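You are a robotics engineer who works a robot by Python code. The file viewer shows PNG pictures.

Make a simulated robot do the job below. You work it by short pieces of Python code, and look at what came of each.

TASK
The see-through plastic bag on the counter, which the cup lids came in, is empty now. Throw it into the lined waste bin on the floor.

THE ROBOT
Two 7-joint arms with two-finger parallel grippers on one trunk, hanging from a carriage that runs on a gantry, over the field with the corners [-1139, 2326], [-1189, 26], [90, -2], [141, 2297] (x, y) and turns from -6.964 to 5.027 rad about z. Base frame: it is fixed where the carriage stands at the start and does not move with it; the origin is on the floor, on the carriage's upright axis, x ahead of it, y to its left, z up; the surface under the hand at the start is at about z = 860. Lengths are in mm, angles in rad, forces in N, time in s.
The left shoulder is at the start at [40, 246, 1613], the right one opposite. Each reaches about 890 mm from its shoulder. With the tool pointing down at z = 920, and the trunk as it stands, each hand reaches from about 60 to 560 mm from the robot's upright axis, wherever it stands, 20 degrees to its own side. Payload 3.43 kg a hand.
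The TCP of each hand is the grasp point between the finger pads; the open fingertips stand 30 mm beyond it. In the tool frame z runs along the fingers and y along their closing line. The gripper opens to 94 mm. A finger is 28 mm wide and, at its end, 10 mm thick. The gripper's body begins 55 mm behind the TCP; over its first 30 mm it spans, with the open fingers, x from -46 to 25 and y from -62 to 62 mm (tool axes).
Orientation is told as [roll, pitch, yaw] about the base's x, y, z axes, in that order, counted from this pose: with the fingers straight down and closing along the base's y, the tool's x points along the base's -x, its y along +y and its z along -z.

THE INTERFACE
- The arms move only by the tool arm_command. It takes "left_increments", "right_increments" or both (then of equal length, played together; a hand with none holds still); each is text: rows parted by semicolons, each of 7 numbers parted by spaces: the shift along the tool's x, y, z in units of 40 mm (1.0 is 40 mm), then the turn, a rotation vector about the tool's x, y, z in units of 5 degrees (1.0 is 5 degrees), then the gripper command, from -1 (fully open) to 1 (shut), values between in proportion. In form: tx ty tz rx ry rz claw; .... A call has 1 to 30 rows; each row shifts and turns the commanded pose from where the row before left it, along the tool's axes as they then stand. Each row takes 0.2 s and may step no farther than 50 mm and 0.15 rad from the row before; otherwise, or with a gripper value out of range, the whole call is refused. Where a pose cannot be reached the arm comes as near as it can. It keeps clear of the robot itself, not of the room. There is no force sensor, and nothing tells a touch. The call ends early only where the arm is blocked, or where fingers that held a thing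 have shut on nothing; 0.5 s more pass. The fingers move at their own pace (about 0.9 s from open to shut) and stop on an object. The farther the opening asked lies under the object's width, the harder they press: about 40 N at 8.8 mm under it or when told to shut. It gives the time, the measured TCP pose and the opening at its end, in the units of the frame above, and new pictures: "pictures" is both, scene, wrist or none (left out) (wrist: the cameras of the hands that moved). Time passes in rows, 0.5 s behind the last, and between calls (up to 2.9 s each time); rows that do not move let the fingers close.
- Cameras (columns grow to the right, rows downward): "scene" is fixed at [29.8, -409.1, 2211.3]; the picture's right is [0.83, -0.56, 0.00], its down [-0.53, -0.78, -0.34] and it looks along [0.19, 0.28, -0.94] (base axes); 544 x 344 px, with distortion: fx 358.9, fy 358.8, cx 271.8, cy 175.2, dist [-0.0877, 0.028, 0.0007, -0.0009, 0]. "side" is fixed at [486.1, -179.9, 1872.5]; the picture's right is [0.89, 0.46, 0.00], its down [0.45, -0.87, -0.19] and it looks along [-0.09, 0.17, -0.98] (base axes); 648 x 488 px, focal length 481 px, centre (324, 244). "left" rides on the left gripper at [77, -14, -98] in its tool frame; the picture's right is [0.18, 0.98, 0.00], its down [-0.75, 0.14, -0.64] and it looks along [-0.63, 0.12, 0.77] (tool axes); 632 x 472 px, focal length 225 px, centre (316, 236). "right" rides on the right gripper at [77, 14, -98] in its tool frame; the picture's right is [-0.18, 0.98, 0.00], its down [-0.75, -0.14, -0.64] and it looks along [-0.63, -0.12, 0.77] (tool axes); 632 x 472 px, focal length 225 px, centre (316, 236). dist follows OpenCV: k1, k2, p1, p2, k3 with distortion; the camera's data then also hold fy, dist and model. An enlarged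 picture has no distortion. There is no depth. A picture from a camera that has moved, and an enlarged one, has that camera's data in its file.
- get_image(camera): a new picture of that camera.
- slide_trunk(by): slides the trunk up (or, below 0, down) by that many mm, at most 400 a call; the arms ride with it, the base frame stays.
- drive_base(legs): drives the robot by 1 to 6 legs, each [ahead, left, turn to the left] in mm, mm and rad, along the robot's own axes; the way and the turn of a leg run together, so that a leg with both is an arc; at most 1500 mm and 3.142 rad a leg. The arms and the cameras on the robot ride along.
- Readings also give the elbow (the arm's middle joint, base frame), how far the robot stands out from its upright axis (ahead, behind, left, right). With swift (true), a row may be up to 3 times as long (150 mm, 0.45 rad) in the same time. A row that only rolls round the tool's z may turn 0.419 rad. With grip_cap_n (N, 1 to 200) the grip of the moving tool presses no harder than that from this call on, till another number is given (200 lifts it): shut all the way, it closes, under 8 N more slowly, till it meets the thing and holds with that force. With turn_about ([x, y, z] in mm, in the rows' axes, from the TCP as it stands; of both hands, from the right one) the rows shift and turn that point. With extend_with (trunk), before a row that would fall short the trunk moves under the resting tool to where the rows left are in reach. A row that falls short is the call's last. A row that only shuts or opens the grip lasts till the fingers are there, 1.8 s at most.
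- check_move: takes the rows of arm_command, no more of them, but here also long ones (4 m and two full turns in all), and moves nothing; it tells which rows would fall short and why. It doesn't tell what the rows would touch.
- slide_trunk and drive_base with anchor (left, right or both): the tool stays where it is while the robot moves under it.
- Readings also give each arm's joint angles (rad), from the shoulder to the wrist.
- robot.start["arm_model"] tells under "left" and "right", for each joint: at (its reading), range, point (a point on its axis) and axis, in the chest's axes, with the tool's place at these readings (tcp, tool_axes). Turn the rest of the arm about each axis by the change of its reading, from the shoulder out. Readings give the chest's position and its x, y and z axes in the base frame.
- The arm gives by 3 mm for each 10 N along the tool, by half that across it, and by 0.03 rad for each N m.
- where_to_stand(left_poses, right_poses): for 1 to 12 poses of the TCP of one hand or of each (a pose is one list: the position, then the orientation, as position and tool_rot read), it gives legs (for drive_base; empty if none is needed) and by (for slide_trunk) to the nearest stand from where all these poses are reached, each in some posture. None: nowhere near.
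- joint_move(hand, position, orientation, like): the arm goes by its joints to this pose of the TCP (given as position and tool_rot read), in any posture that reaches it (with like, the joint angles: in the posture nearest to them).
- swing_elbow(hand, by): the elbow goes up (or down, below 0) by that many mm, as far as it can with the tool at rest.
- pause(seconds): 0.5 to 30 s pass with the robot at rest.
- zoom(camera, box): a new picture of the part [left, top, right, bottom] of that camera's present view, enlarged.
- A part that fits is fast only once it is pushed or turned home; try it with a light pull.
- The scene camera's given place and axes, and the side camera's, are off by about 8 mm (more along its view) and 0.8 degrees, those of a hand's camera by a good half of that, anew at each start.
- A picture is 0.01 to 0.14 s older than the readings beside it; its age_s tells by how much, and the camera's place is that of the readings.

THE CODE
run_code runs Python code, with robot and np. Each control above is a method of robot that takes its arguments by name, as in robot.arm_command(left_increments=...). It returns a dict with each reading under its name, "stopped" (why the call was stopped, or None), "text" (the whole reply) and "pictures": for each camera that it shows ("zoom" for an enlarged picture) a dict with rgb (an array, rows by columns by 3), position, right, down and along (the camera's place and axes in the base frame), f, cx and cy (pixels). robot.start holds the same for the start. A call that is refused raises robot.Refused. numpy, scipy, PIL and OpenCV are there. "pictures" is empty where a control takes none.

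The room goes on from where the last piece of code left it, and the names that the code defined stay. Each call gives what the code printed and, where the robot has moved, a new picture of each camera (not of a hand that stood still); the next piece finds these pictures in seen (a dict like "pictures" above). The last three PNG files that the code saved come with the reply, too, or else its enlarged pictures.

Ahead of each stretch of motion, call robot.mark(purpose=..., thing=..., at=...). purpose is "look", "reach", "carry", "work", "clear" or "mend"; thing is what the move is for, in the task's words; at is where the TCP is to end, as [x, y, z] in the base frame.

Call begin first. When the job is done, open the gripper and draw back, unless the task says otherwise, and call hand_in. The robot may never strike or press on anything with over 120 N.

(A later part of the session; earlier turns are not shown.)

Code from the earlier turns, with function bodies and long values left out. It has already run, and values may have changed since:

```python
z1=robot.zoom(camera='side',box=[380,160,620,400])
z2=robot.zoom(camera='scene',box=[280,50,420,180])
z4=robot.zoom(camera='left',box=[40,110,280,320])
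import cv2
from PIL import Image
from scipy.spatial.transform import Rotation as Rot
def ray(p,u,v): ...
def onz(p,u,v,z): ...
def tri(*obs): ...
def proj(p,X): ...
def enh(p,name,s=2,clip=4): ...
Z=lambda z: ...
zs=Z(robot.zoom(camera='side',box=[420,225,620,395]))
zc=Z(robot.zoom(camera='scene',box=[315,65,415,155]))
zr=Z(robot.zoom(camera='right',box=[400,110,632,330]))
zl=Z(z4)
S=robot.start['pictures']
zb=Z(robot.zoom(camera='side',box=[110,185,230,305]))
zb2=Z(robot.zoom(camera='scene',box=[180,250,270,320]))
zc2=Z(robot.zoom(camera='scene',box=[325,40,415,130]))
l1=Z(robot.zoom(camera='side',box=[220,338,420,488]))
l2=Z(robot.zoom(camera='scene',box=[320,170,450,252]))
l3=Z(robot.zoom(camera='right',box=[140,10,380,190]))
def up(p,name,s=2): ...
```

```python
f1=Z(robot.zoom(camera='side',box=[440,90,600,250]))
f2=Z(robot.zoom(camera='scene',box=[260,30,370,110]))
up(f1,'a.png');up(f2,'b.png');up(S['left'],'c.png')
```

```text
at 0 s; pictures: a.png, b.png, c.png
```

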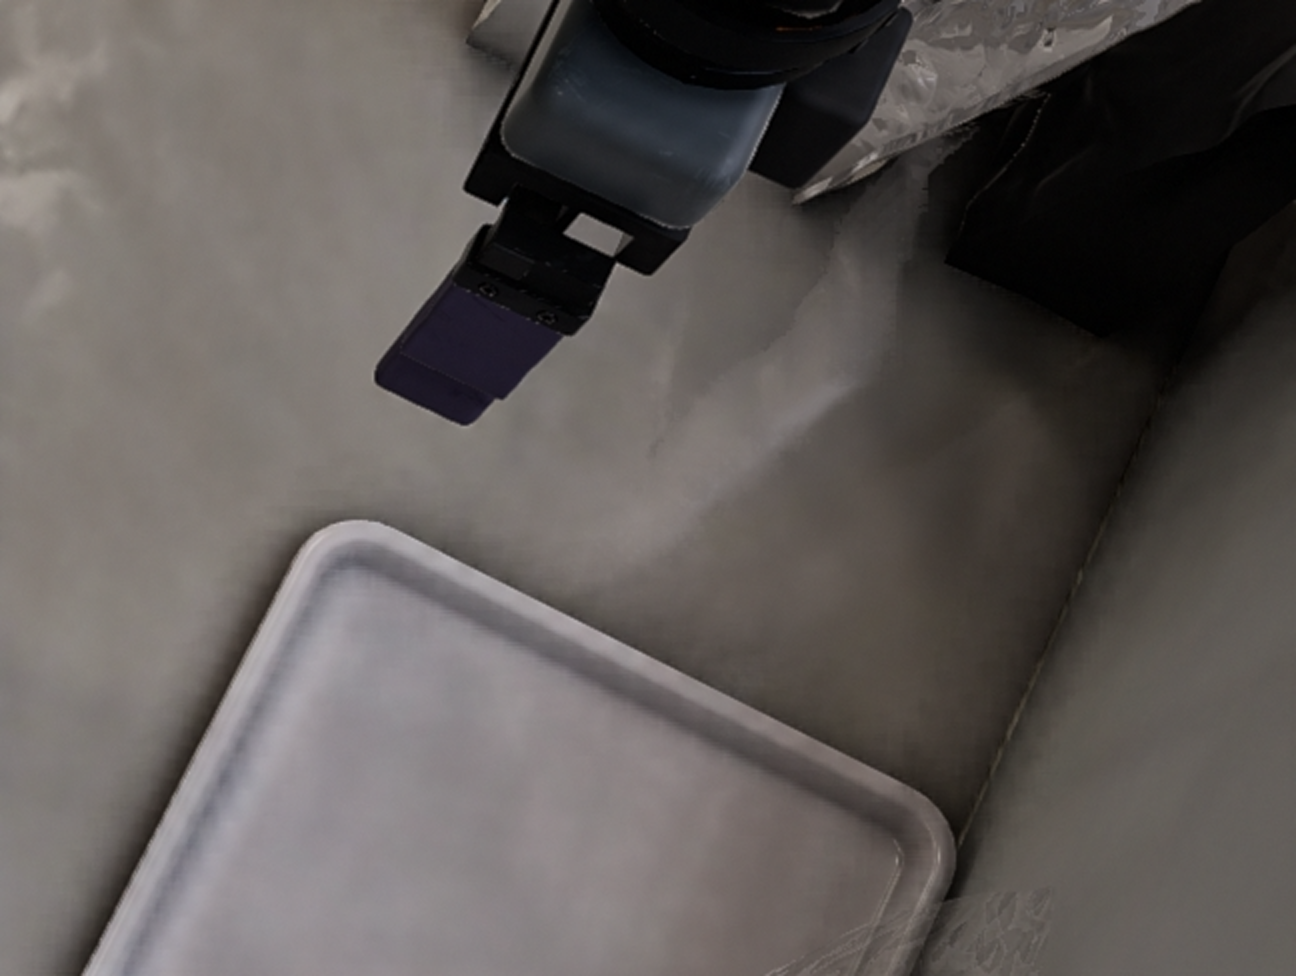

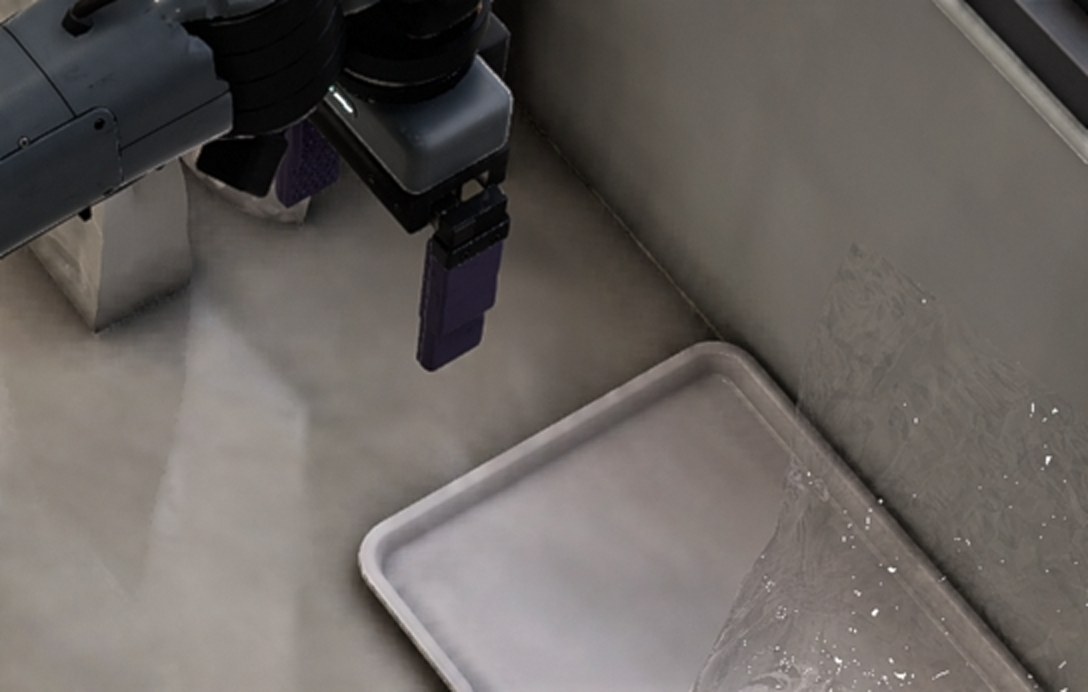

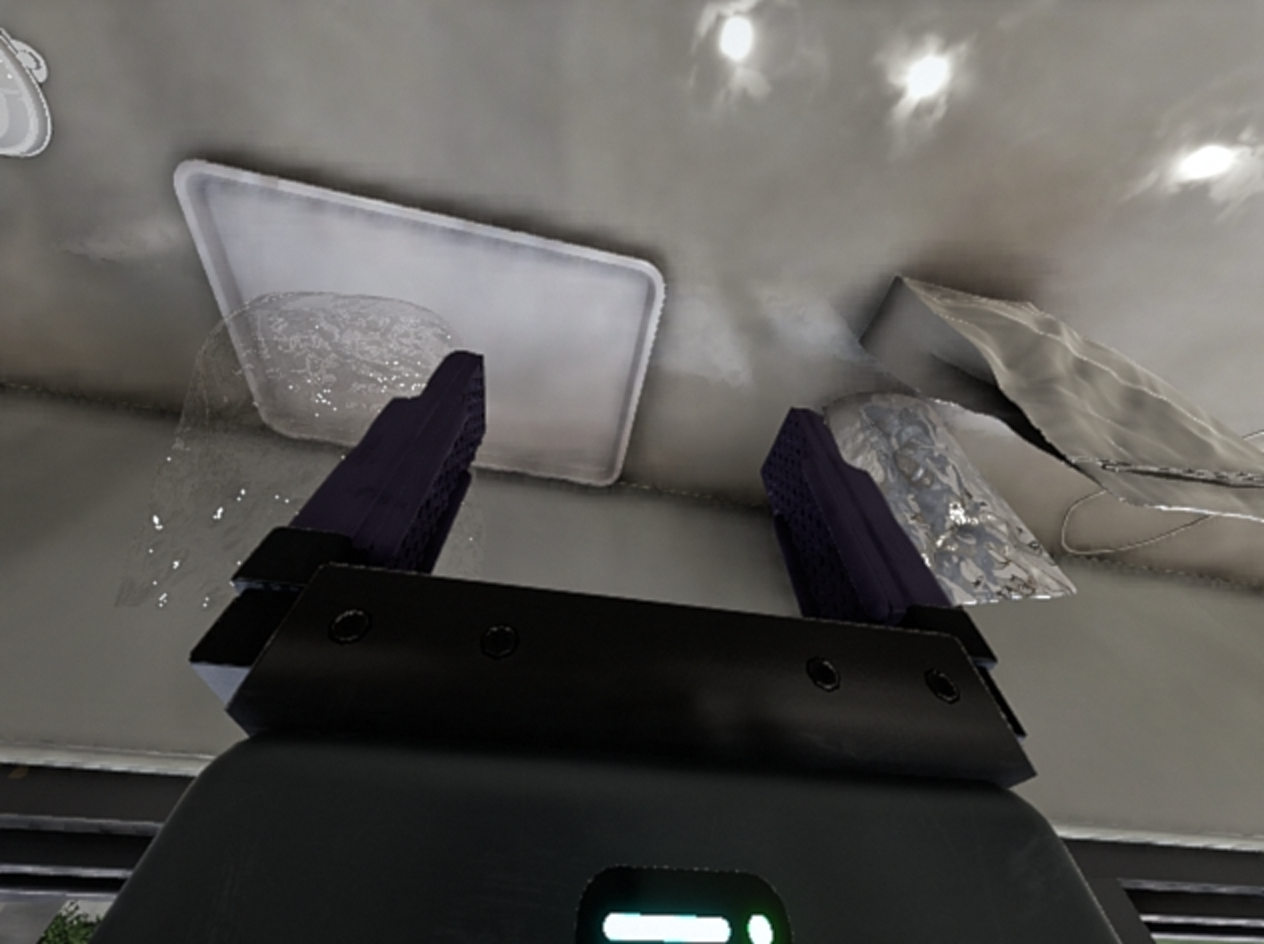

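```python
from scipy.optimize import least_squares
h=lambda cam,p,u,v,s=1.0:(cam,p,(u+0.5)/2-0.5,(v+0.5)/2-0.5,s)
o1=lambda cam,p,u,v,s=1.0:(cam,p,u,v,s)
pts={
'h1':[h('side',l1,870,174),h('right',l3,1099,383)],
'c1':[h('side',l1,852,284),h('right',l3,989,450),h('scene',l2,337,146)],
'h2':[h('side',l1,409,897),h('right',l3,215,462),h('scene',l2,572,571)],
'h3':[h('right',l3,521,231),h('scene',l2,371,407)],
'h4':[h('right',l3,832,791),h('scene',l2,564,162)],
't_nl':[h('side',f1,335,524,3),h('scene',f2,360,553,2),h('left',S['left'],657,268,1.5)],
't_fl':[h('side',f1,950,833,3),h('scene',f2,722,342,2),h('left',S['left'],615,483,1.5)],
't_nr':[o1('side',Z(z1),132,337,2),o1('scene',Z(z2),253,286,2),h('left',S['left'],178,165,1.5),o1('right',S['right'],423,93,2)],
't_fr':[h('side',zs,535,897,3),h('left',zl,530,472,5)],
'bagR':[h('side',zs,836,888,1.5),h('scene',zc2,773,437,3),h('left',zl,169,868,1.5)],
'bagL':[h('side',zs,1031,60,1.5),h('scene',zc2,405,143,2)],
'binA':[h('side',zb,345,225,5),h('scene',zb2,222,457,5)],
'binB':[h('side',zb,785,162,5),h('scene',zb2,330,108,7)],
'binA0':[h('side',zb,650,445,5),h('scene',zb2,397,428,5)],
'tile':[h('side',S['side'],310,330,0.7),o1('scene',S['scene'],471/3-0.33,838/3-0.33,0.7)],
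'lf':[h('side',f1,420,405,4),h('scene',f2,454,358,3)],
'paper':[h('side',f1,467,43,2),h('scene',f2,96,333,2),h('left',S['left'],899,277,1)],
}
priors={'tile':([0,0,0],[1e4,1e4,1]),'lf':([584.3,244.8-55,1143],[3,4,3]),'h2':([0,0,861],[1e4,1e4,5]),'h4':([0,0,861],[1e4,1e4,5]),'paper':([0,0,861],[1e4,1e4,6]),'binA0':([0,0,8],[1e4,1e4,10])}
cams=['side','scene','left','right']
names=list(pts)
def corr(p,c):
    R=Rot.from_rotvec(c[3:]).as_matrix()
    q=dict(p);q['position']=np.array(p['position'])+c[:3]
    for k in('right','down','along'):q[k]=R@np.array(p[k])
    return q
def res(x,verbose=False):
    C={c:x[6*i:6*i+6] for i,c in enumerate(cams)};r=[]
    for c in cams:
        k=1 if c in('side','scene') else .6
        r+=list(C[c][:3]/(7*k))+list(C[c][3:]/(0.010*k))
    for j,n in enumerate(names):
        X=x[24+3*j:27+3*j];rr=[]
        for c,p,u,v,s in pts[n]:
            q=corr(p,C[c]);o,d=ray(q,u,v)
            rr+=list((proj(q,X)-proj(q,o+d*100))/s)
        if n in priors: rr+=list((X-priors[n][0])/np.array(priors[n][1]))
        if verbose:print(n,X.round(1),np.round(rr,1))
        r+=rr
    return np.array(r)
x0=np.concatenate([np.zeros(24)]+[tri(*[(p,u,v) for c,p,u,v,s in pts[n]])[0] for n in names])
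sol=least_squares(res,x0,x_scale='jac',loss='soft_l1')
res(sol.x,True)
C={c:sol.x[6*i:6*i+6] for i,c in enumerate(cams)}
for c in cams:print(c,C[c][:3].round(1),np.degrees(C[c][3:]).round(2))
q=Z(robot.zoom(camera='side',box=[480,0,648,160]));up(q,'a.png')
```

```text
h1 [ 567.8 -197.8  873.8] [ 0.1  0.1  0.  -0.1]
c1 [ 577.5 -229.8  875. ] [ 0.1 -0.  -0.2  0.  -0.3 -0.2]
h2 [ 540.3 -452.   861.3] [ 0.   0.   0.1 -0.2  0.2 -0.   0.1 -0.   0.1]
h3 [ 508.1 -339.5  874.9] [-0.   0.  -0.1 -0. ]
h4 [ 668.8 -297.8  862.5] [ 0.2  0.   0.   0.2  0.1 -0.   0.3]
t_nl [607.6 269.1 881.4] [-0.9  0.2  0.1 -0.2  0.3  0.5]
t_fl [849.5 271.2 871.6] [ 0.5 -0.2 -0.2  0.3 -0.6 -0.2]
t_nr [605.1 -91.1 872. ] [-0.5 -0.4  0.4 -0.1  0.1 -0.3  0.   1.7]
t_fr [842.6 -92.5 875.4] [ 0. -0. -0. -0.]
bagR [ 838.7  -71.5 1090.3] [-0.2 -0.   0.2  0.3  0.1  0.2]
bagL [ 801.1  170.6 1090.7] [-0.  0. -0. -0.]
binA [-284.6 -110.9  272.7] [-0.1  1.4 -1.4 -0.8]
binB [-139.2    5.2  266.9] [ 0.  -0.2  0.3  0.2]
binA0 [-226.2 -121.2    6.7] [-0.3  0.4 -0.3 -0.6 -0.  -0.  -0.1]
tile [-447.   123.2   -0. ] [ 0.  -0.6  0.7  0.4 -0.   0.  -0. ]
lf [ 583.9  191.4 1143.4] [ 0.1  0.1  0.1  0.2 -0.1  0.4  0.1]
paper [578.9 475.1 861.7] [ 0.5  0.  -0.2 -0.2 -0.3 -0.7  0.1  0.   0.1]
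side [ 2.3 -1.7  2.3] [ 0.05 -0.1   0.04]
scene [ 1.4  0.9 -0.8] [ 0.7  -0.32 -0.43]
left [-1.4 -0.6 -1.7] [-0.27  0.14  0.16]
right [ 0.7 -0.9 -1. ] [ 0.03 -0.03 -0.16]
at 0 s; pictures: a.png
```

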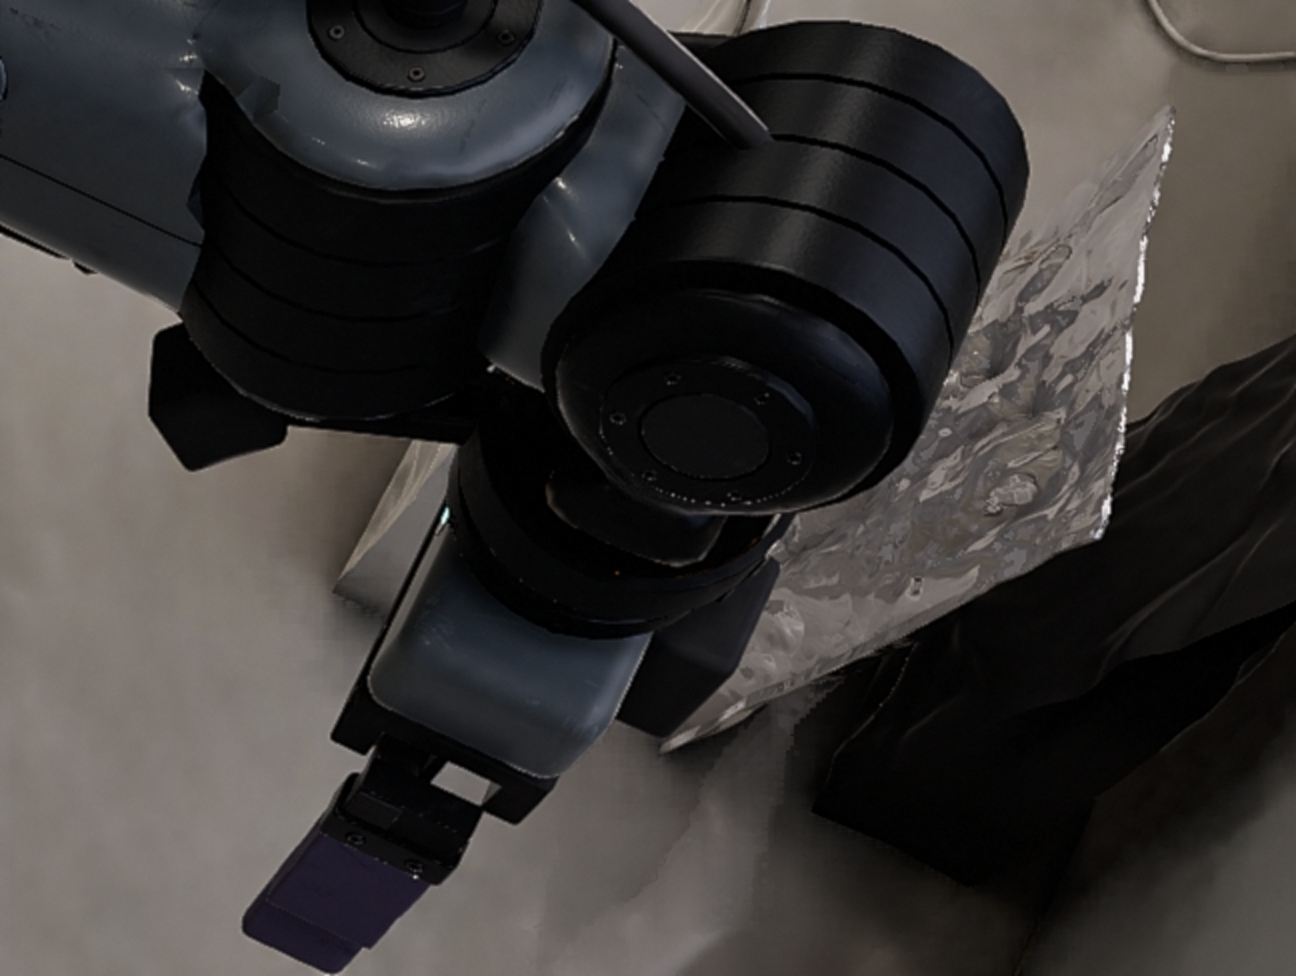

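```python
cs=lambda p:corr(p,C['side']);cc=lambda p:corr(p,C['scene']);cl=lambda p:corr(p,C['left']);cr=lambda p:corr(p,C['right'])
def dens(P,n=30):
    P=np.array(P,float)/2
    return np.concatenate([np.linspace(P[i],P[i+1],n) for i in range(len(P)-1)])
def curve(pa,A,pb,B):
    B=dens(B)
    for a in np.array(A)/2:
        r=[tri((pa,*a),(pb,*b)) for b in B];k=int(np.argmin([x[1][0] for x in r]));print('  ',r[k])
Lside=[(1031,60),(970,63),(900,78),(830,112),(750,150),(690,178),(640,200)]
print('left seam side/scene');curve(cs(zs),Lside,cc(zc2),[(405,143),(385,195),(362,250),(352,310),(343,370),(335,410)])
print('left seam side/right');curve(cs(zs),Lside[2:],cr(zr),[(1264,460),(1200,420),(1130,372),(1060,330),(960,290)])
print('right seam side/left');curve(cs(zs),[(836,888),(770,895),(700,888),(640,876),(570,868),(500,850)],cl(zl),[(169,868),(205,735),(240,675),(258,575),(290,515),(320,455),(340,370)])
def onplane(p,u,v,P0,n):
    o,d=ray(p,u,v);return o+d*((np.array(P0)-o)@n)/(d@n)
print('wall foot',[onz(cs(f1),u/2,v/2,860).round() for u,v in[(1160,400),(1080,580),(965,835)]],onz(cs(zs),520/2,945/2,860).round(),onz(cc(f2),630/2,232/2,860).round(),onz(cc(l2),970/2,130/2,860).round(),onz(cl(zl),130/2,402/2,860).round(),onz(cr(zr),130/2,508/2,860).round(),onz(cr(zr),1220/2,368/2,860).round())
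nw=np.array([1,-0.022,0])
print('sill',[onplane(cs(zs),u/2,v/2,[851,50,0],nw).round() for u,v in[(1292,312),(1018,972)]],[onplane(cc(zc2),u/2,v/2,[851,50,0],nw).round() for u,v in[(540,0),(1085,578)]])
print('bin rim inner',[onz(cc(zb2),u/2,v/2,270).round() for u,v in[(310,160),(228,385),(270,462),(640,592),(718,555),(798,295),(760,232),(520,158)]])
print('bin rim inner side',[onz(cs(zb),u/2,v/2,270).round() for u,v in[(400,212),(710,158),(795,220),(855,660),(332,300),(357,560),(580,850),(760,818)]])
# rail
p=S['left'];T=np.array(robot.start['left_position'])
print('rail',[(onplane(p,u/2,v/2,T-[25,0,0],np.array([1,0,0]))-T).round() for u,v in[(325,565),(955,635),(228,710),(1035,775)]])
print('finger',[(onplane(p,u/2,v/2,T-[14,0,0],np.array([1,0,0]))-T).round() for u,v in[(482,357),(450,353),(420,397),(392,400),(292,525),(272,530),(232,582),(192,660)]])
up(S['right'],'a.png');r1=Z(robot.zoom(camera='scene',box=[385,185,525,295]));up(r1,'b.png')
```

```text
left seam side/scene
   (array([ 801.5,  170.6, 1090.1]), [0.2, 0.2])
   (array([ 780.5,  155.4, 1104.7]), [0.0, 0.0])
   (array([ 771.4,  150.4, 1085.1]), [0.1, 0.1])
   (array([ 780.7,  159.1, 1015.6]), [0.0, 0.0])
   (array([772.5, 147.3, 985.4]), [0.2, 0.2])
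   (array([765.9, 137.8, 961.7]), [0.0, 0.0])
   (array([759.8, 130.1, 941.3]), [0.1, 0.1])
left seam side/right
   (array([805.8, 194.9, 982.2]), [2.8, 2.8])
   (array([ 784.4,  165.1, 1001.8]), [1.1, 1.1])
   (array([ 764.7,  138.1, 1010. ]), [0.0, 0.0])
   (array([ 753.9,  124. , 1001.2]), [0.0, 0.0])
   (array([744.5, 112.4, 994. ]), [0.0, 0.0])
right seam side/left
   (array([ 839. ,  -71.6, 1090.1]), [0.1, 0.1])
   (array([ 832.2,  -79. , 1070.2]), [0.0, 0.0])
   (array([ 822.2,  -83.9, 1050.2]), [0.1, 0.1])
   (array([ 813.7,  -86.5, 1028.3]), [0.1, 0.1])
   (array([ 801.4,  -91.8, 1009.4]), [0.1, 0.1])
   (array([788.7, -94.4, 984.4]), [0.1, 0.1])
wall foot [array([861., 463., 860.]), array([860., 385., 860.]), array([858., 277., 860.])] [ 850. -109.  860.] [861. 364. 860.] [ 846. -398.  860.] [ 849. -277.  860.] [ 851. -180.  860.] [862. 328. 860.]
sill [array([ 852.,  103., 1172.]), array([ 848.,  -81., 1175.])] [array([ 853.,  157., 1173.]), array([ 845., -230., 1173.])]
bin rim inner [array([-163.,  -11.,  270.]), array([-260.,  -89.,  270.]), array([-261., -136.,  270.]), array([-132., -303.,  270.]), array([ -88., -311.,  270.]), array([  20., -224.,  270.]), array([  21., -184.,  270.]), array([-67., -76., 270.])]
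bin rim inner side [array([-271.,  -90.,  270.]), array([-166.,   -9.,  270.]), array([-121.,  -16.,  270.]), array([  -3., -167.,  270.]), array([-276., -136.,  270.]), array([-208., -226.,  270.]), array([ -63., -287.,  270.]), array([  -4., -241.,  270.])]
rail [array([-25., -43.,  61.]), array([-25.,  45.,  61.]), array([-25., -44.,  79.]), array([-25.,  45.,  79.])]
finger [array([-14., -45., -20.]), array([-14., -53., -19.]), array([-14., -53.,   4.]), array([-14., -58.,   7.]), array([-14., -58.,  47.]), array([-14., -60.,  48.]), array([-14., -60.,  58.]), array([-14., -57.,  69.])]
at 0 s; pictures: a.png, b.png
```

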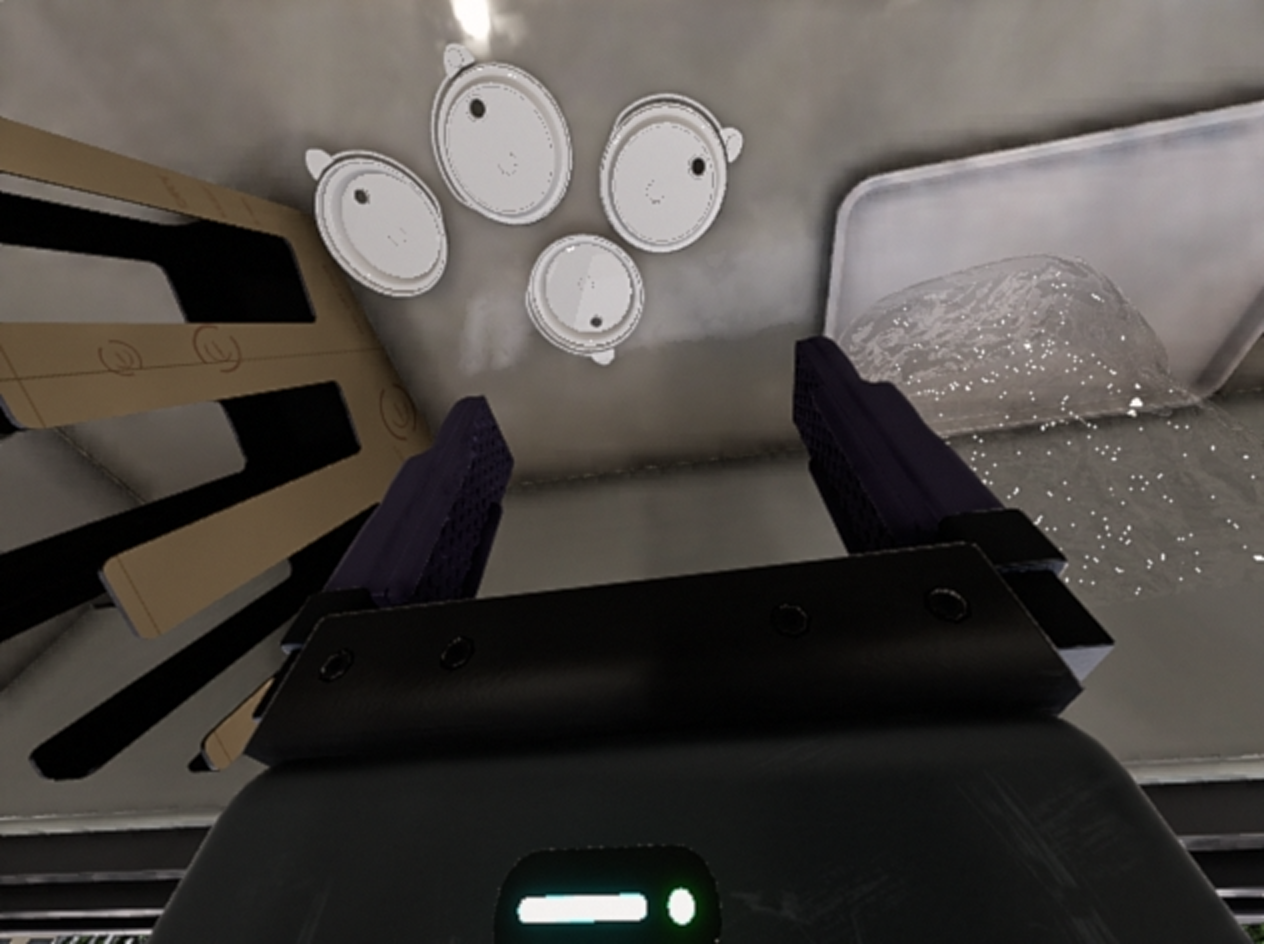

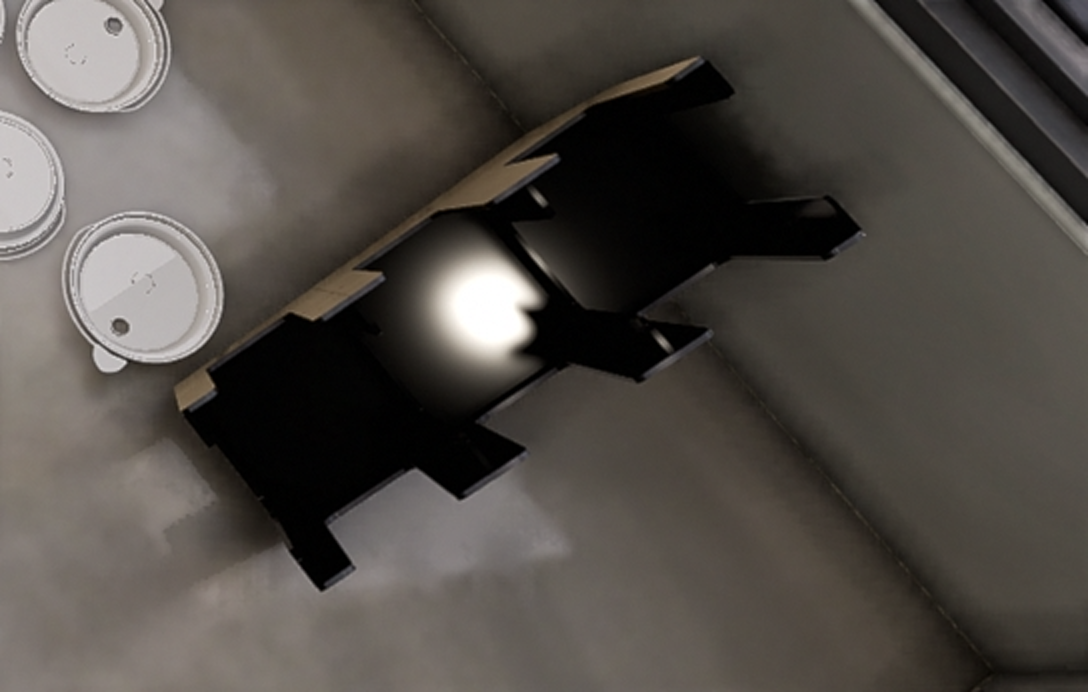

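```python
print('rack',tri((cr(S['right']),105/2,565/2),(cc(r1),558/2,157/2)),tri((cr(S['right']),15/2,428/2),(cc(r1),383/2,274/2)),onz(cr(S['right']),300/2,210/2,860))
AM=robot.start['arm_model']
def fk(hand,q):
    m=AM[hand];R=np.eye(3);t=np.zeros(3);P=[]
    for i in range(7):
        p=np.array(m['point'][i]);a=np.array(m['axis'][i]);a=a/np.linalg.norm(a)
        P.append(R@p+t)
        Ri=Rot.from_rotvec(a*(q[i]-m['at'][i])).as_matrix()
        t=t+R@(p-Ri@p);R=R@Ri
    return R@np.array(m['tcp'])+t,R@np.array(m['tool_axes']).T,np.array(P)
R0=np.diag([-1.,1,-1])
rpy2R=lambda r:Rot.from_euler('xyz',r).as_matrix()@R0
R2rpy=lambda R:Rot.from_matrix(R@R0).as_euler('xyz')
Rz=lambda a:Rot.from_euler('z',a).as_matrix()
def ik(hand,P,R,base,q0=None):
    x,y,th,z=base;Pc=Rz(-th)@(np.array(P)-[x,y,z]);Rc=Rz(-th)@R
    q0=np.array(AM[hand]['at'] if q0 is None else q0);rg=np.array(AM[hand]['range'])
    def f(q):
        p,r,_=fk(hand,q);return np.concatenate([p-Pc,300*Rot.from_matrix(r@Rc.T).as_rotvec(),1.0*(q-q0)])
    s=least_squares(f,q0,bounds=(rg[:,0],rg[:,1]))
    J=(Rz(th)@fk(hand,s.x)[2].T).T+[x,y,z]
    return s.x.round(2),round(float(np.linalg.norm(s.fun[:6])),1),J[3:6].round()
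bR=np.array([838.7,-71.5,1090.3]);bL=np.array([801.1,170.6,1090.7]);bc=(bR+bL)/2
e=(bL-bR);e[2]=0;e/=np.linalg.norm(e);nb=np.array([e[1],-e[0],0]);yawg=np.arctan2(-e[1],-e[0])
def Rg(tilt): return Rot.from_rotvec(-e*np.radians(tilt)).as_matrix()@rpy2R([0,0,yawg])
print(yawg,Rg(10).round(2))
G=bc-nb*12+[0,0,-25]
for b in [(88,100,-35),(88,130,-45),(88,170,-48),(88,170,-55),(88,200,-60)]:
    base=(b[0],b[1],np.radians(b[2]),1613)
    print(b,*ik('left',G,Rg(10),base),'hands',(Rz(base[2])@[584,245,0]+[b[0],b[1],0]).round(),(Rz(base[2])@[597,-248,0]+[b[0],b[1],0]).round())
print(robot.where_to_stand(left_poses=[list(map(float,G))+list(map(float,R2rpy(Rg(10))))])['text'])
```

```text
rack (array([ 656.4, -506. , 1138.7]), [19.6, 19.6]) (array([ 576. , -500.4, 1110.9]), [0.3, 0.3]) [ 540.19003844 -504.76384524  860.        ]
-1.416719536219459 [[-0.15  0.97  0.17]
 [ 0.99  0.15  0.03]
 [-0.    0.17 -0.98]]
(88, 100, -35) [ 0.6   0.23 -0.06  0.76 -0.32 -1.21 -0.57] 0.0 [[ 479.  217. 1359.]
 [ 723.   97. 1273.]
 [ 775.   43. 1253.]] hands [707. -34.   0.] [ 435. -446.    0.]
(88, 130, -45) [ 0.45  0.3   0.12  0.95 -0.36 -1.28 -0.51] 0.0 [[ 482.  231. 1335.]
 [ 726.  101. 1268.]
 [ 775.   43. 1253.]] hands [ 674. -110.    0.] [ 335. -468.    0.]
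(88, 170, -48) [ 0.47  0.3   0.11  0.91 -0.33 -1.28 -0.48] 0.0 [[ 491.  245. 1340.]
 [ 728.  102. 1269.]
 [ 775.   43. 1253.]] hands [ 661. -100.    0.] [ 303. -440.    0.]
(88, 170, -55) [ 0.33  0.34  0.3   1.06 -0.38 -1.33 -0.47] 0.0 [[ 486.  241. 1322.]
 [ 728.  104. 1265.]
 [ 775.   43. 1253.]] hands [ 624. -168.    0.] [ 227. -461.    0.]
(88, 200, -60) [ 0.29  0.35  0.37  1.07 -0.36 -1.34 -0.46] 0.0 [[ 490.  249. 1320.]
 [ 729.  104. 1265.]
 [ 775.   43. 1253.]] hands [ 592. -183.    0.] [ 172. -441.    0.]
legs: [[87.1, -1.9, 0.0], [0.0, 0.0, -0.524]]
by: -300.0
at 0 s; pictures: scene, side
```

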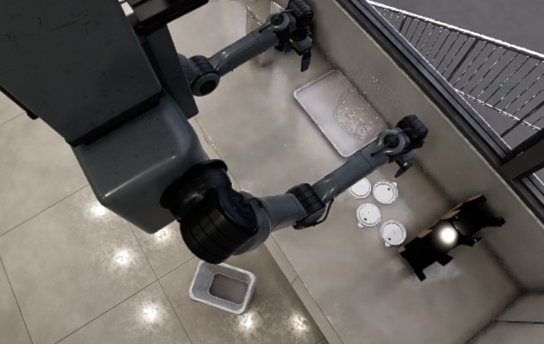

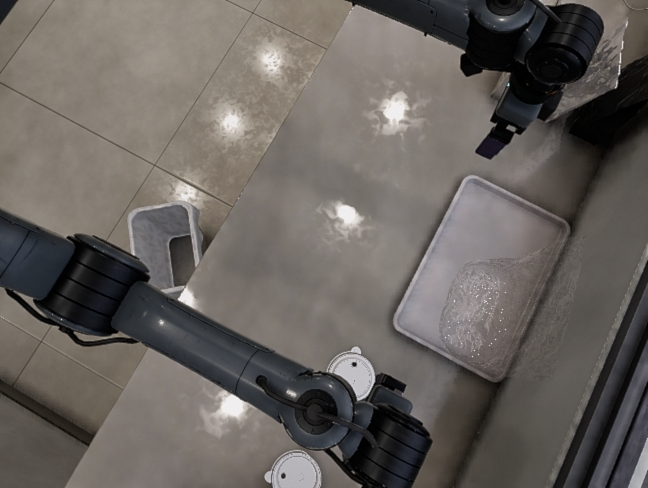

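```python
def leg(cur,tgt):
    th=tgt[2]-cur[2];d=Rz(-cur[2])@np.array([tgt[0]-cur[0],tgt[1]-cur[1],0])
    v=Rz(-th/2)@d/(np.sinc(th/2/np.pi));return [float(v[0]),float(v[1]),float(th)]
L=leg(robot.start['robot x, y, heading'],(86,175,np.radians(-50)));print(L)
robot.mark(purpose='reach',thing='see-through plastic bag',at=[650,-115,1173])
r=robot.drive_base(legs=[L]);print(r['text'])
```

```text
[2.048680237249415, 200.0844624168034, -0.8726646259971648]
clock: 2.8
left_position: [649.5, -108.8, 1173.2]
left_tool_rot: [0.0, 0.001, -0.856]
left_grip_width: 93.9
left_joint angles: [0.478, -0.002, -0.003, 1.278, 0.005, -1.754, -0.003]
left_elbow: [415.2, 164.2, 1324.8]
right_position: [284.4, -441.8, 1163.5]
right_tool_rot: [0.0, -0.001, -0.855]
right_grip_width: 94.1
right_joint angles: [0.518, 0.002, -0.002, 1.189, 0.017, -1.709, -0.017]
right_elbow: [48.1, -166.3, 1333.4]
trunk travel left (down, up): [-766.0, 15.0]
robot x, y, heading: [76.1, 173.8, -0.859]
stands out: [643.0, 94.0, 307.0, 310.0]
chest position: [82.5, 172.6, 1613.1]
chest axes: [[0.6547, -0.7559, -0.0001], [0.7559, 0.6547, 0.0], [0.0001, 0.0, 1.0]]
at 3 s; pictures: scene, right, left, side
```

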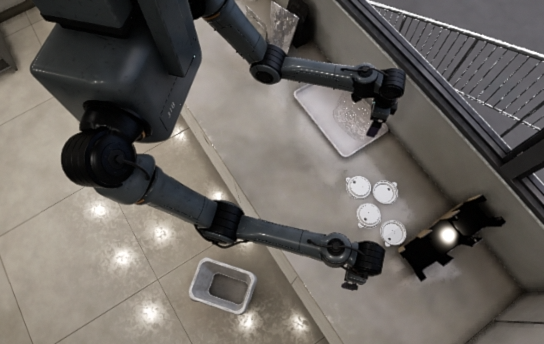

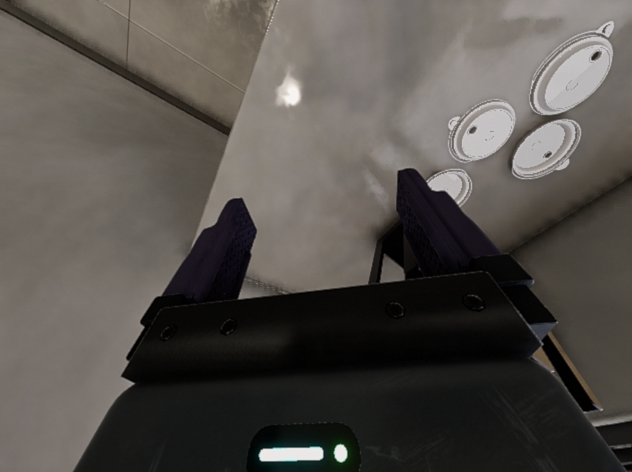

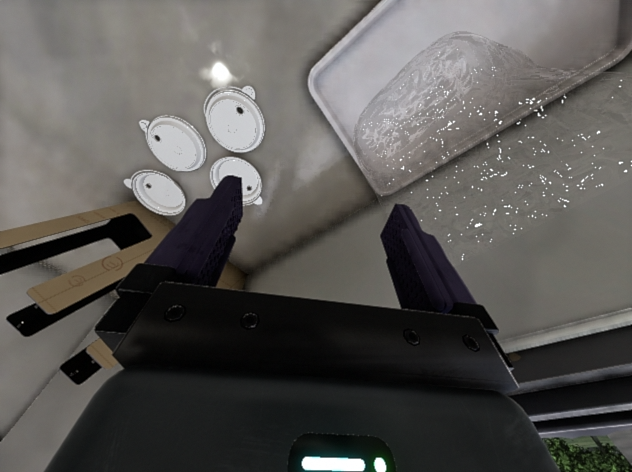

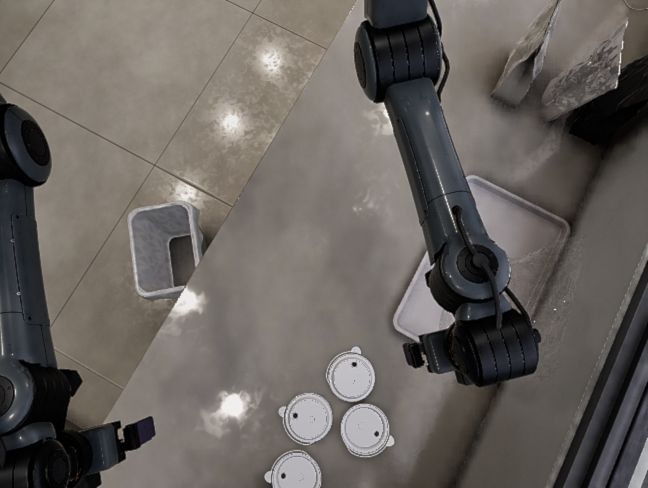

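```python
S2=dict(seen)
m1=Z(robot.zoom(camera='left',box=[340,20,632,290]));enh(m1,'a.png')
print([ (2*proj(cl(m1),bR+(bL-bR)*t)).round() for t in (0,.25,.5,.75,1)])
m2=Z(robot.zoom(camera='side',box=[470,0,648,150]));up(m2,'b.png')
m3=Z(robot.zoom(camera='side',box=[110,185,230,315]));up(m3,'c.png')
print([proj(S2['left'],X).round(1) for X in ([567.8,-197.8,873.8],[508.1,-339.5,874.9],[540.3,-452,861.3])])
```

```text
[array([605., 883.]), array([797., 785.]), array([1044.,  659.]), array([1370.,  493.]), array([1824.,  262.])]
[array([239.3, 106.8]), array([155.5, 135.4]), array([147. , 184.1])]
at 3 s; pictures: a.png, b.png, c.png
```

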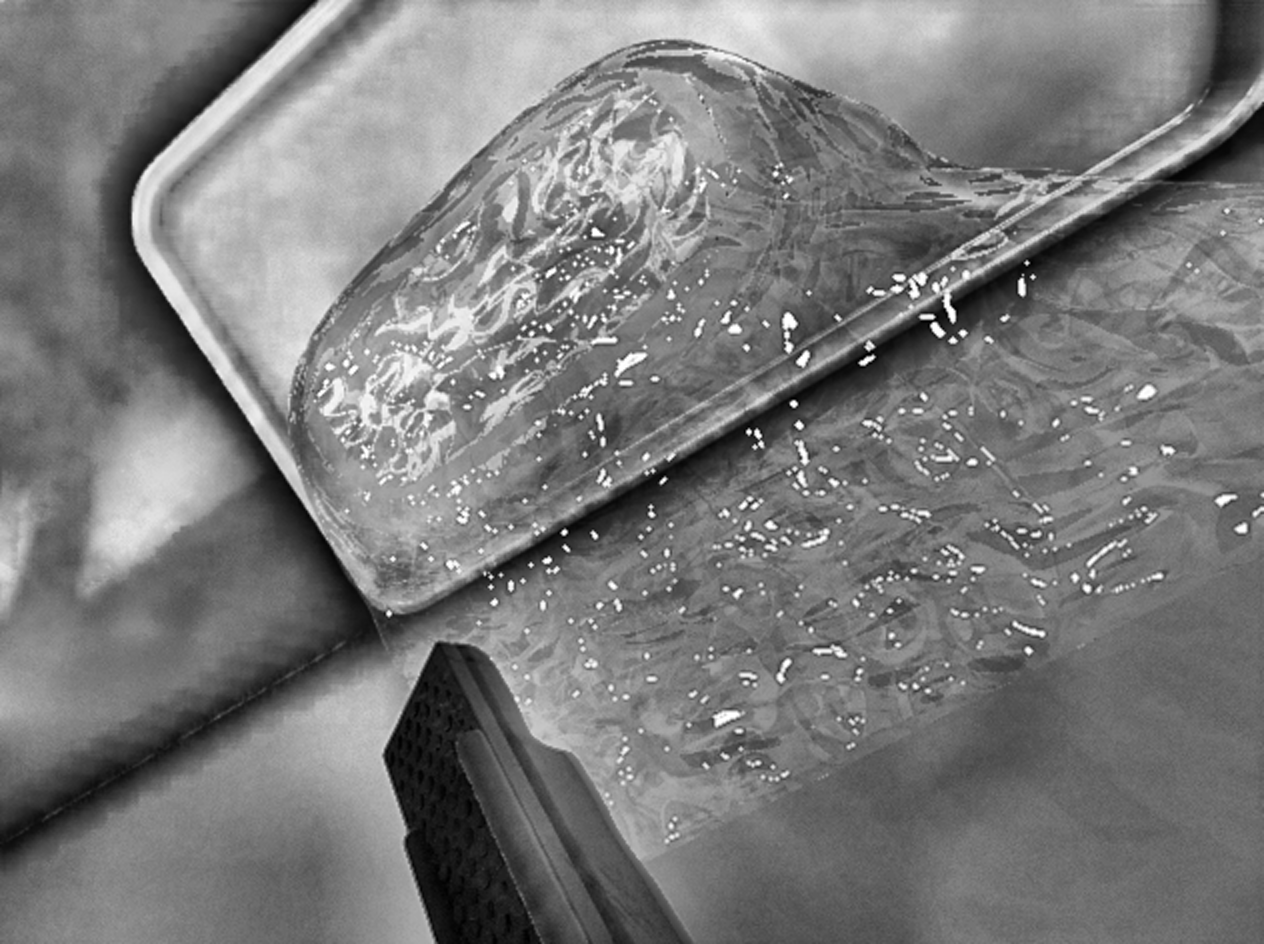

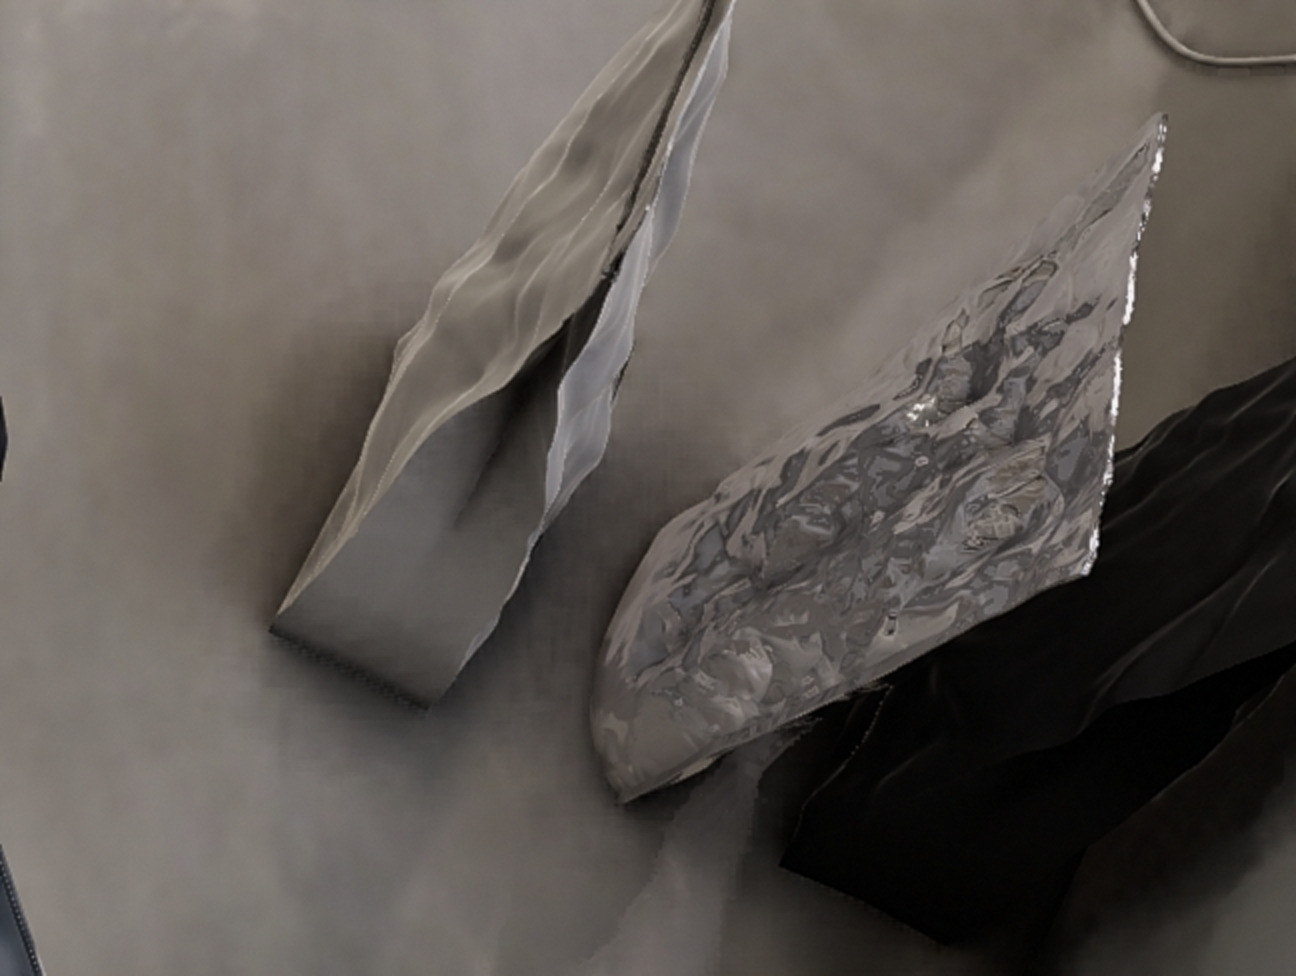

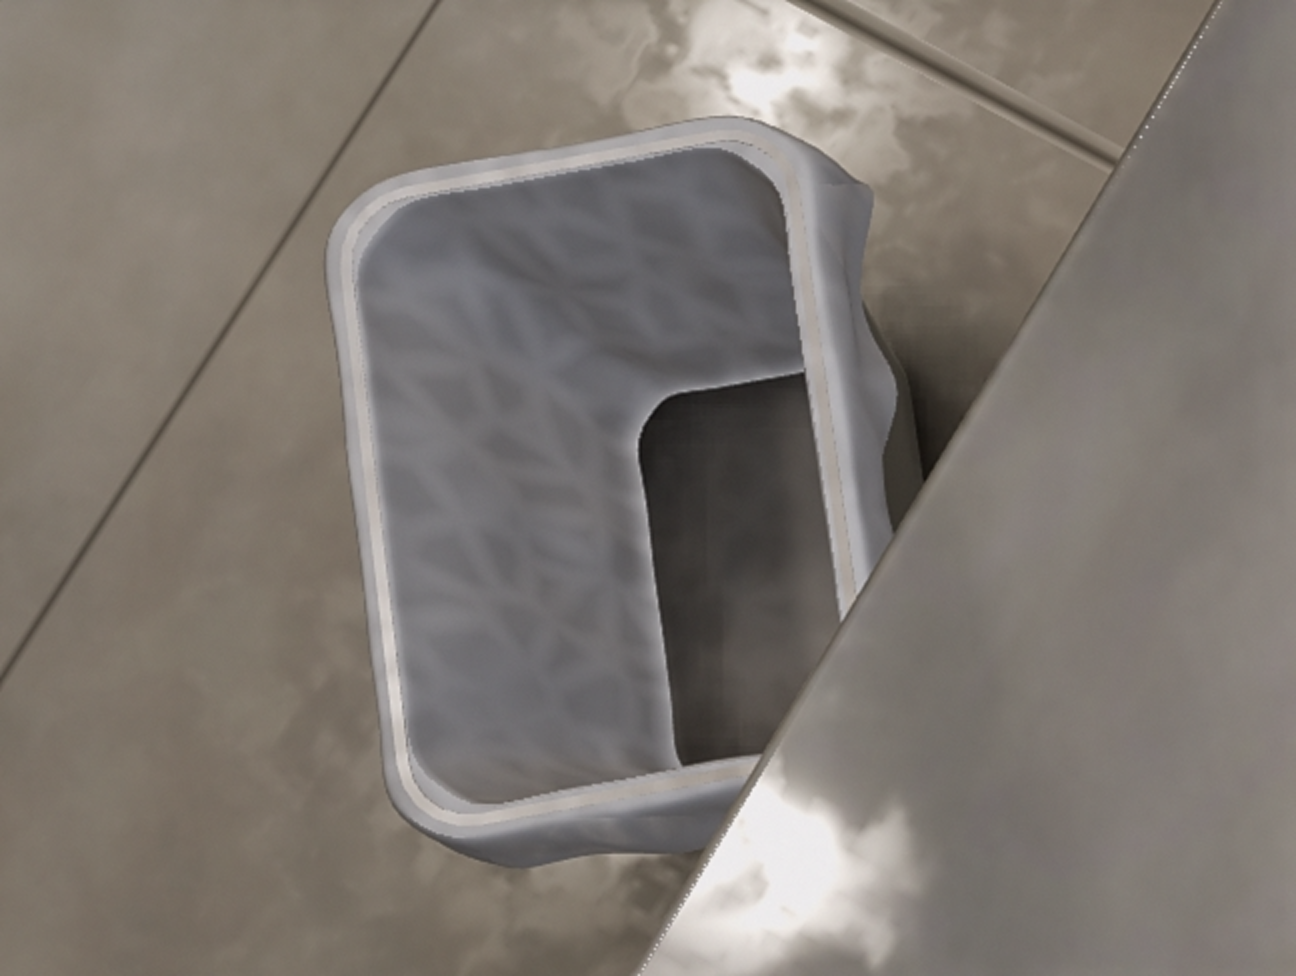

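```python
from scipy.spatial.transform import Slerp
claw=lambda w:1-2*w/94
def rows(r,poses,hand='left'):
    P=np.array(r[hand+'_position'],float);R=rpy2R(r[hand+'_tool_rot']);out=[]
    for p,Rn,g in poses:
        t=R.T@(p-P)/40;w=np.degrees(Rot.from_matrix(R.T@Rn).as_rotvec())/5
        out.append(' '.join('%.4f'%x for x in [*t,*w,g]));P,R=np.array(p,float),Rn
    return '; '.join(out)
def bez(Ps,t):
    Ps=[np.array(p,float) for p in Ps]
    while len(Ps)>1:Ps=[a+(b-a)*t for a,b in zip(Ps,Ps[1:])]
    return Ps[0]
def path(Ps,Ra,Rb,n,g):
    sl=Slerp([0,1],Rot.from_matrix([Ra,Rb]));o=[]
    for i in range(1,n+1):
        t=i/n;s=0.35*t+0.65*t*t*(3-2*t);o.append((bez(Ps,s),sl(min(s,1)).as_matrix(),g))
    return o
cur=lambda r:(np.array(r['left_position'],float),rpy2R(r['left_tool_rot']))
P,R=cur(r);pre=bc-nb*26+[0,0,48]
txt=rows(r,path([P,pre+[-25,-25,35],pre],R,Rg(10),9,claw(64)))
ck=robot.check_move(left_increments=rows(r,path([P,pre+[-25,-25,35],pre],R,Rg(10),9,claw(64))+[(pre-[0,0,35],Rg(10),0),(pre-[0,0,72],Rg(10),0)]));print(ck['text']);print(pre)
```

```text
every row is in reach
[ 794.20800549   45.55983481 1138.5       ]
at 3 s; pictures: scene, side
```

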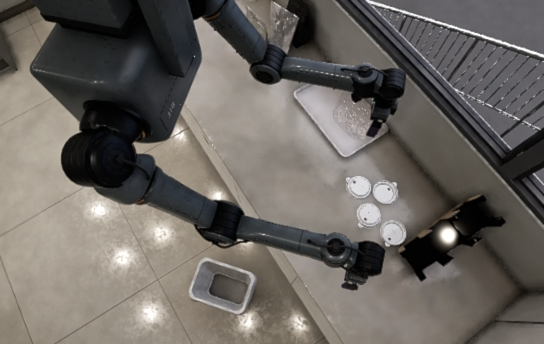

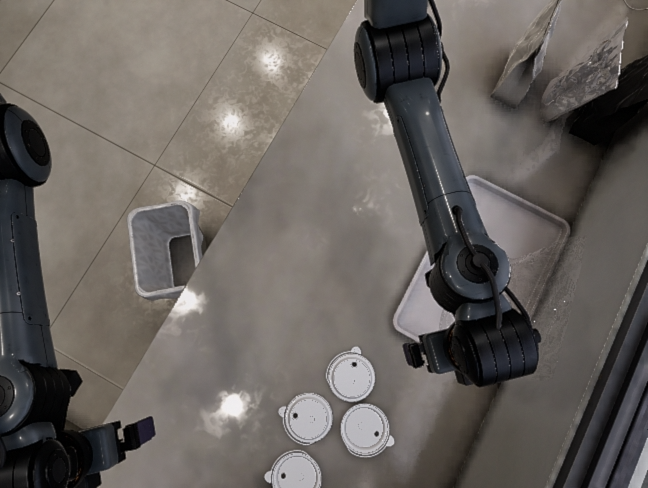

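```python
robot.mark(purpose='reach',thing='see-through plastic bag',at=[float(x) for x in pre])
r=robot.arm_command(left_increments=txt,pictures='wrist');print(r['text'])
m1=Z(robot.zoom(camera='left',box=[130,0,510,290]));enh(m1,'a.png')
print([ (2*proj(cl(m1),bR+(bL-bR)*t)).round() for t in (0,.25,.5,.75,1)])
```

```text
clock: 4.9
left_position: [794.2, 45.5, 1138.1]
left_tool_rot: [0.168, -0.002, -1.422]
left_grip_width: 64.0
left_joint angles: [0.414, 0.25, 0.253, 1.197, -0.347, -1.529, -0.541]
left_elbow: [467.1, 241.2, 1329.3]
right_position: [284.5, -441.8, 1163.6]
right_tool_rot: [0.0, -0.001, -0.855]
right_grip_width: 94.1
right_joint angles: [0.518, 0.002, -0.002, 1.189, 0.017, -1.709, -0.017]
right_elbow: [48.1, -166.3, 1333.4]
left joints allow a turn about the tool's z of: [3.84, -6.283]
trunk travel left (down, up): [-766.0, 15.0]
robot x, y, heading: [76.2, 174.0, -0.859]
stands out: [643.0, 94.0, 503.0, 310.0]
chest position: [82.8, 172.8, 1613.1]
chest axes: [[0.6544, -0.7562, 0.0], [0.7562, 0.6544, 0.0001], [-0.0001, 0.0, 1.0]]
[array([609., 945.]), array([648., 814.]), array([705., 621.]), array([798., 310.]), array([ 973., -281.])]
at 5 s; pictures: scene, left, side, a.png
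```

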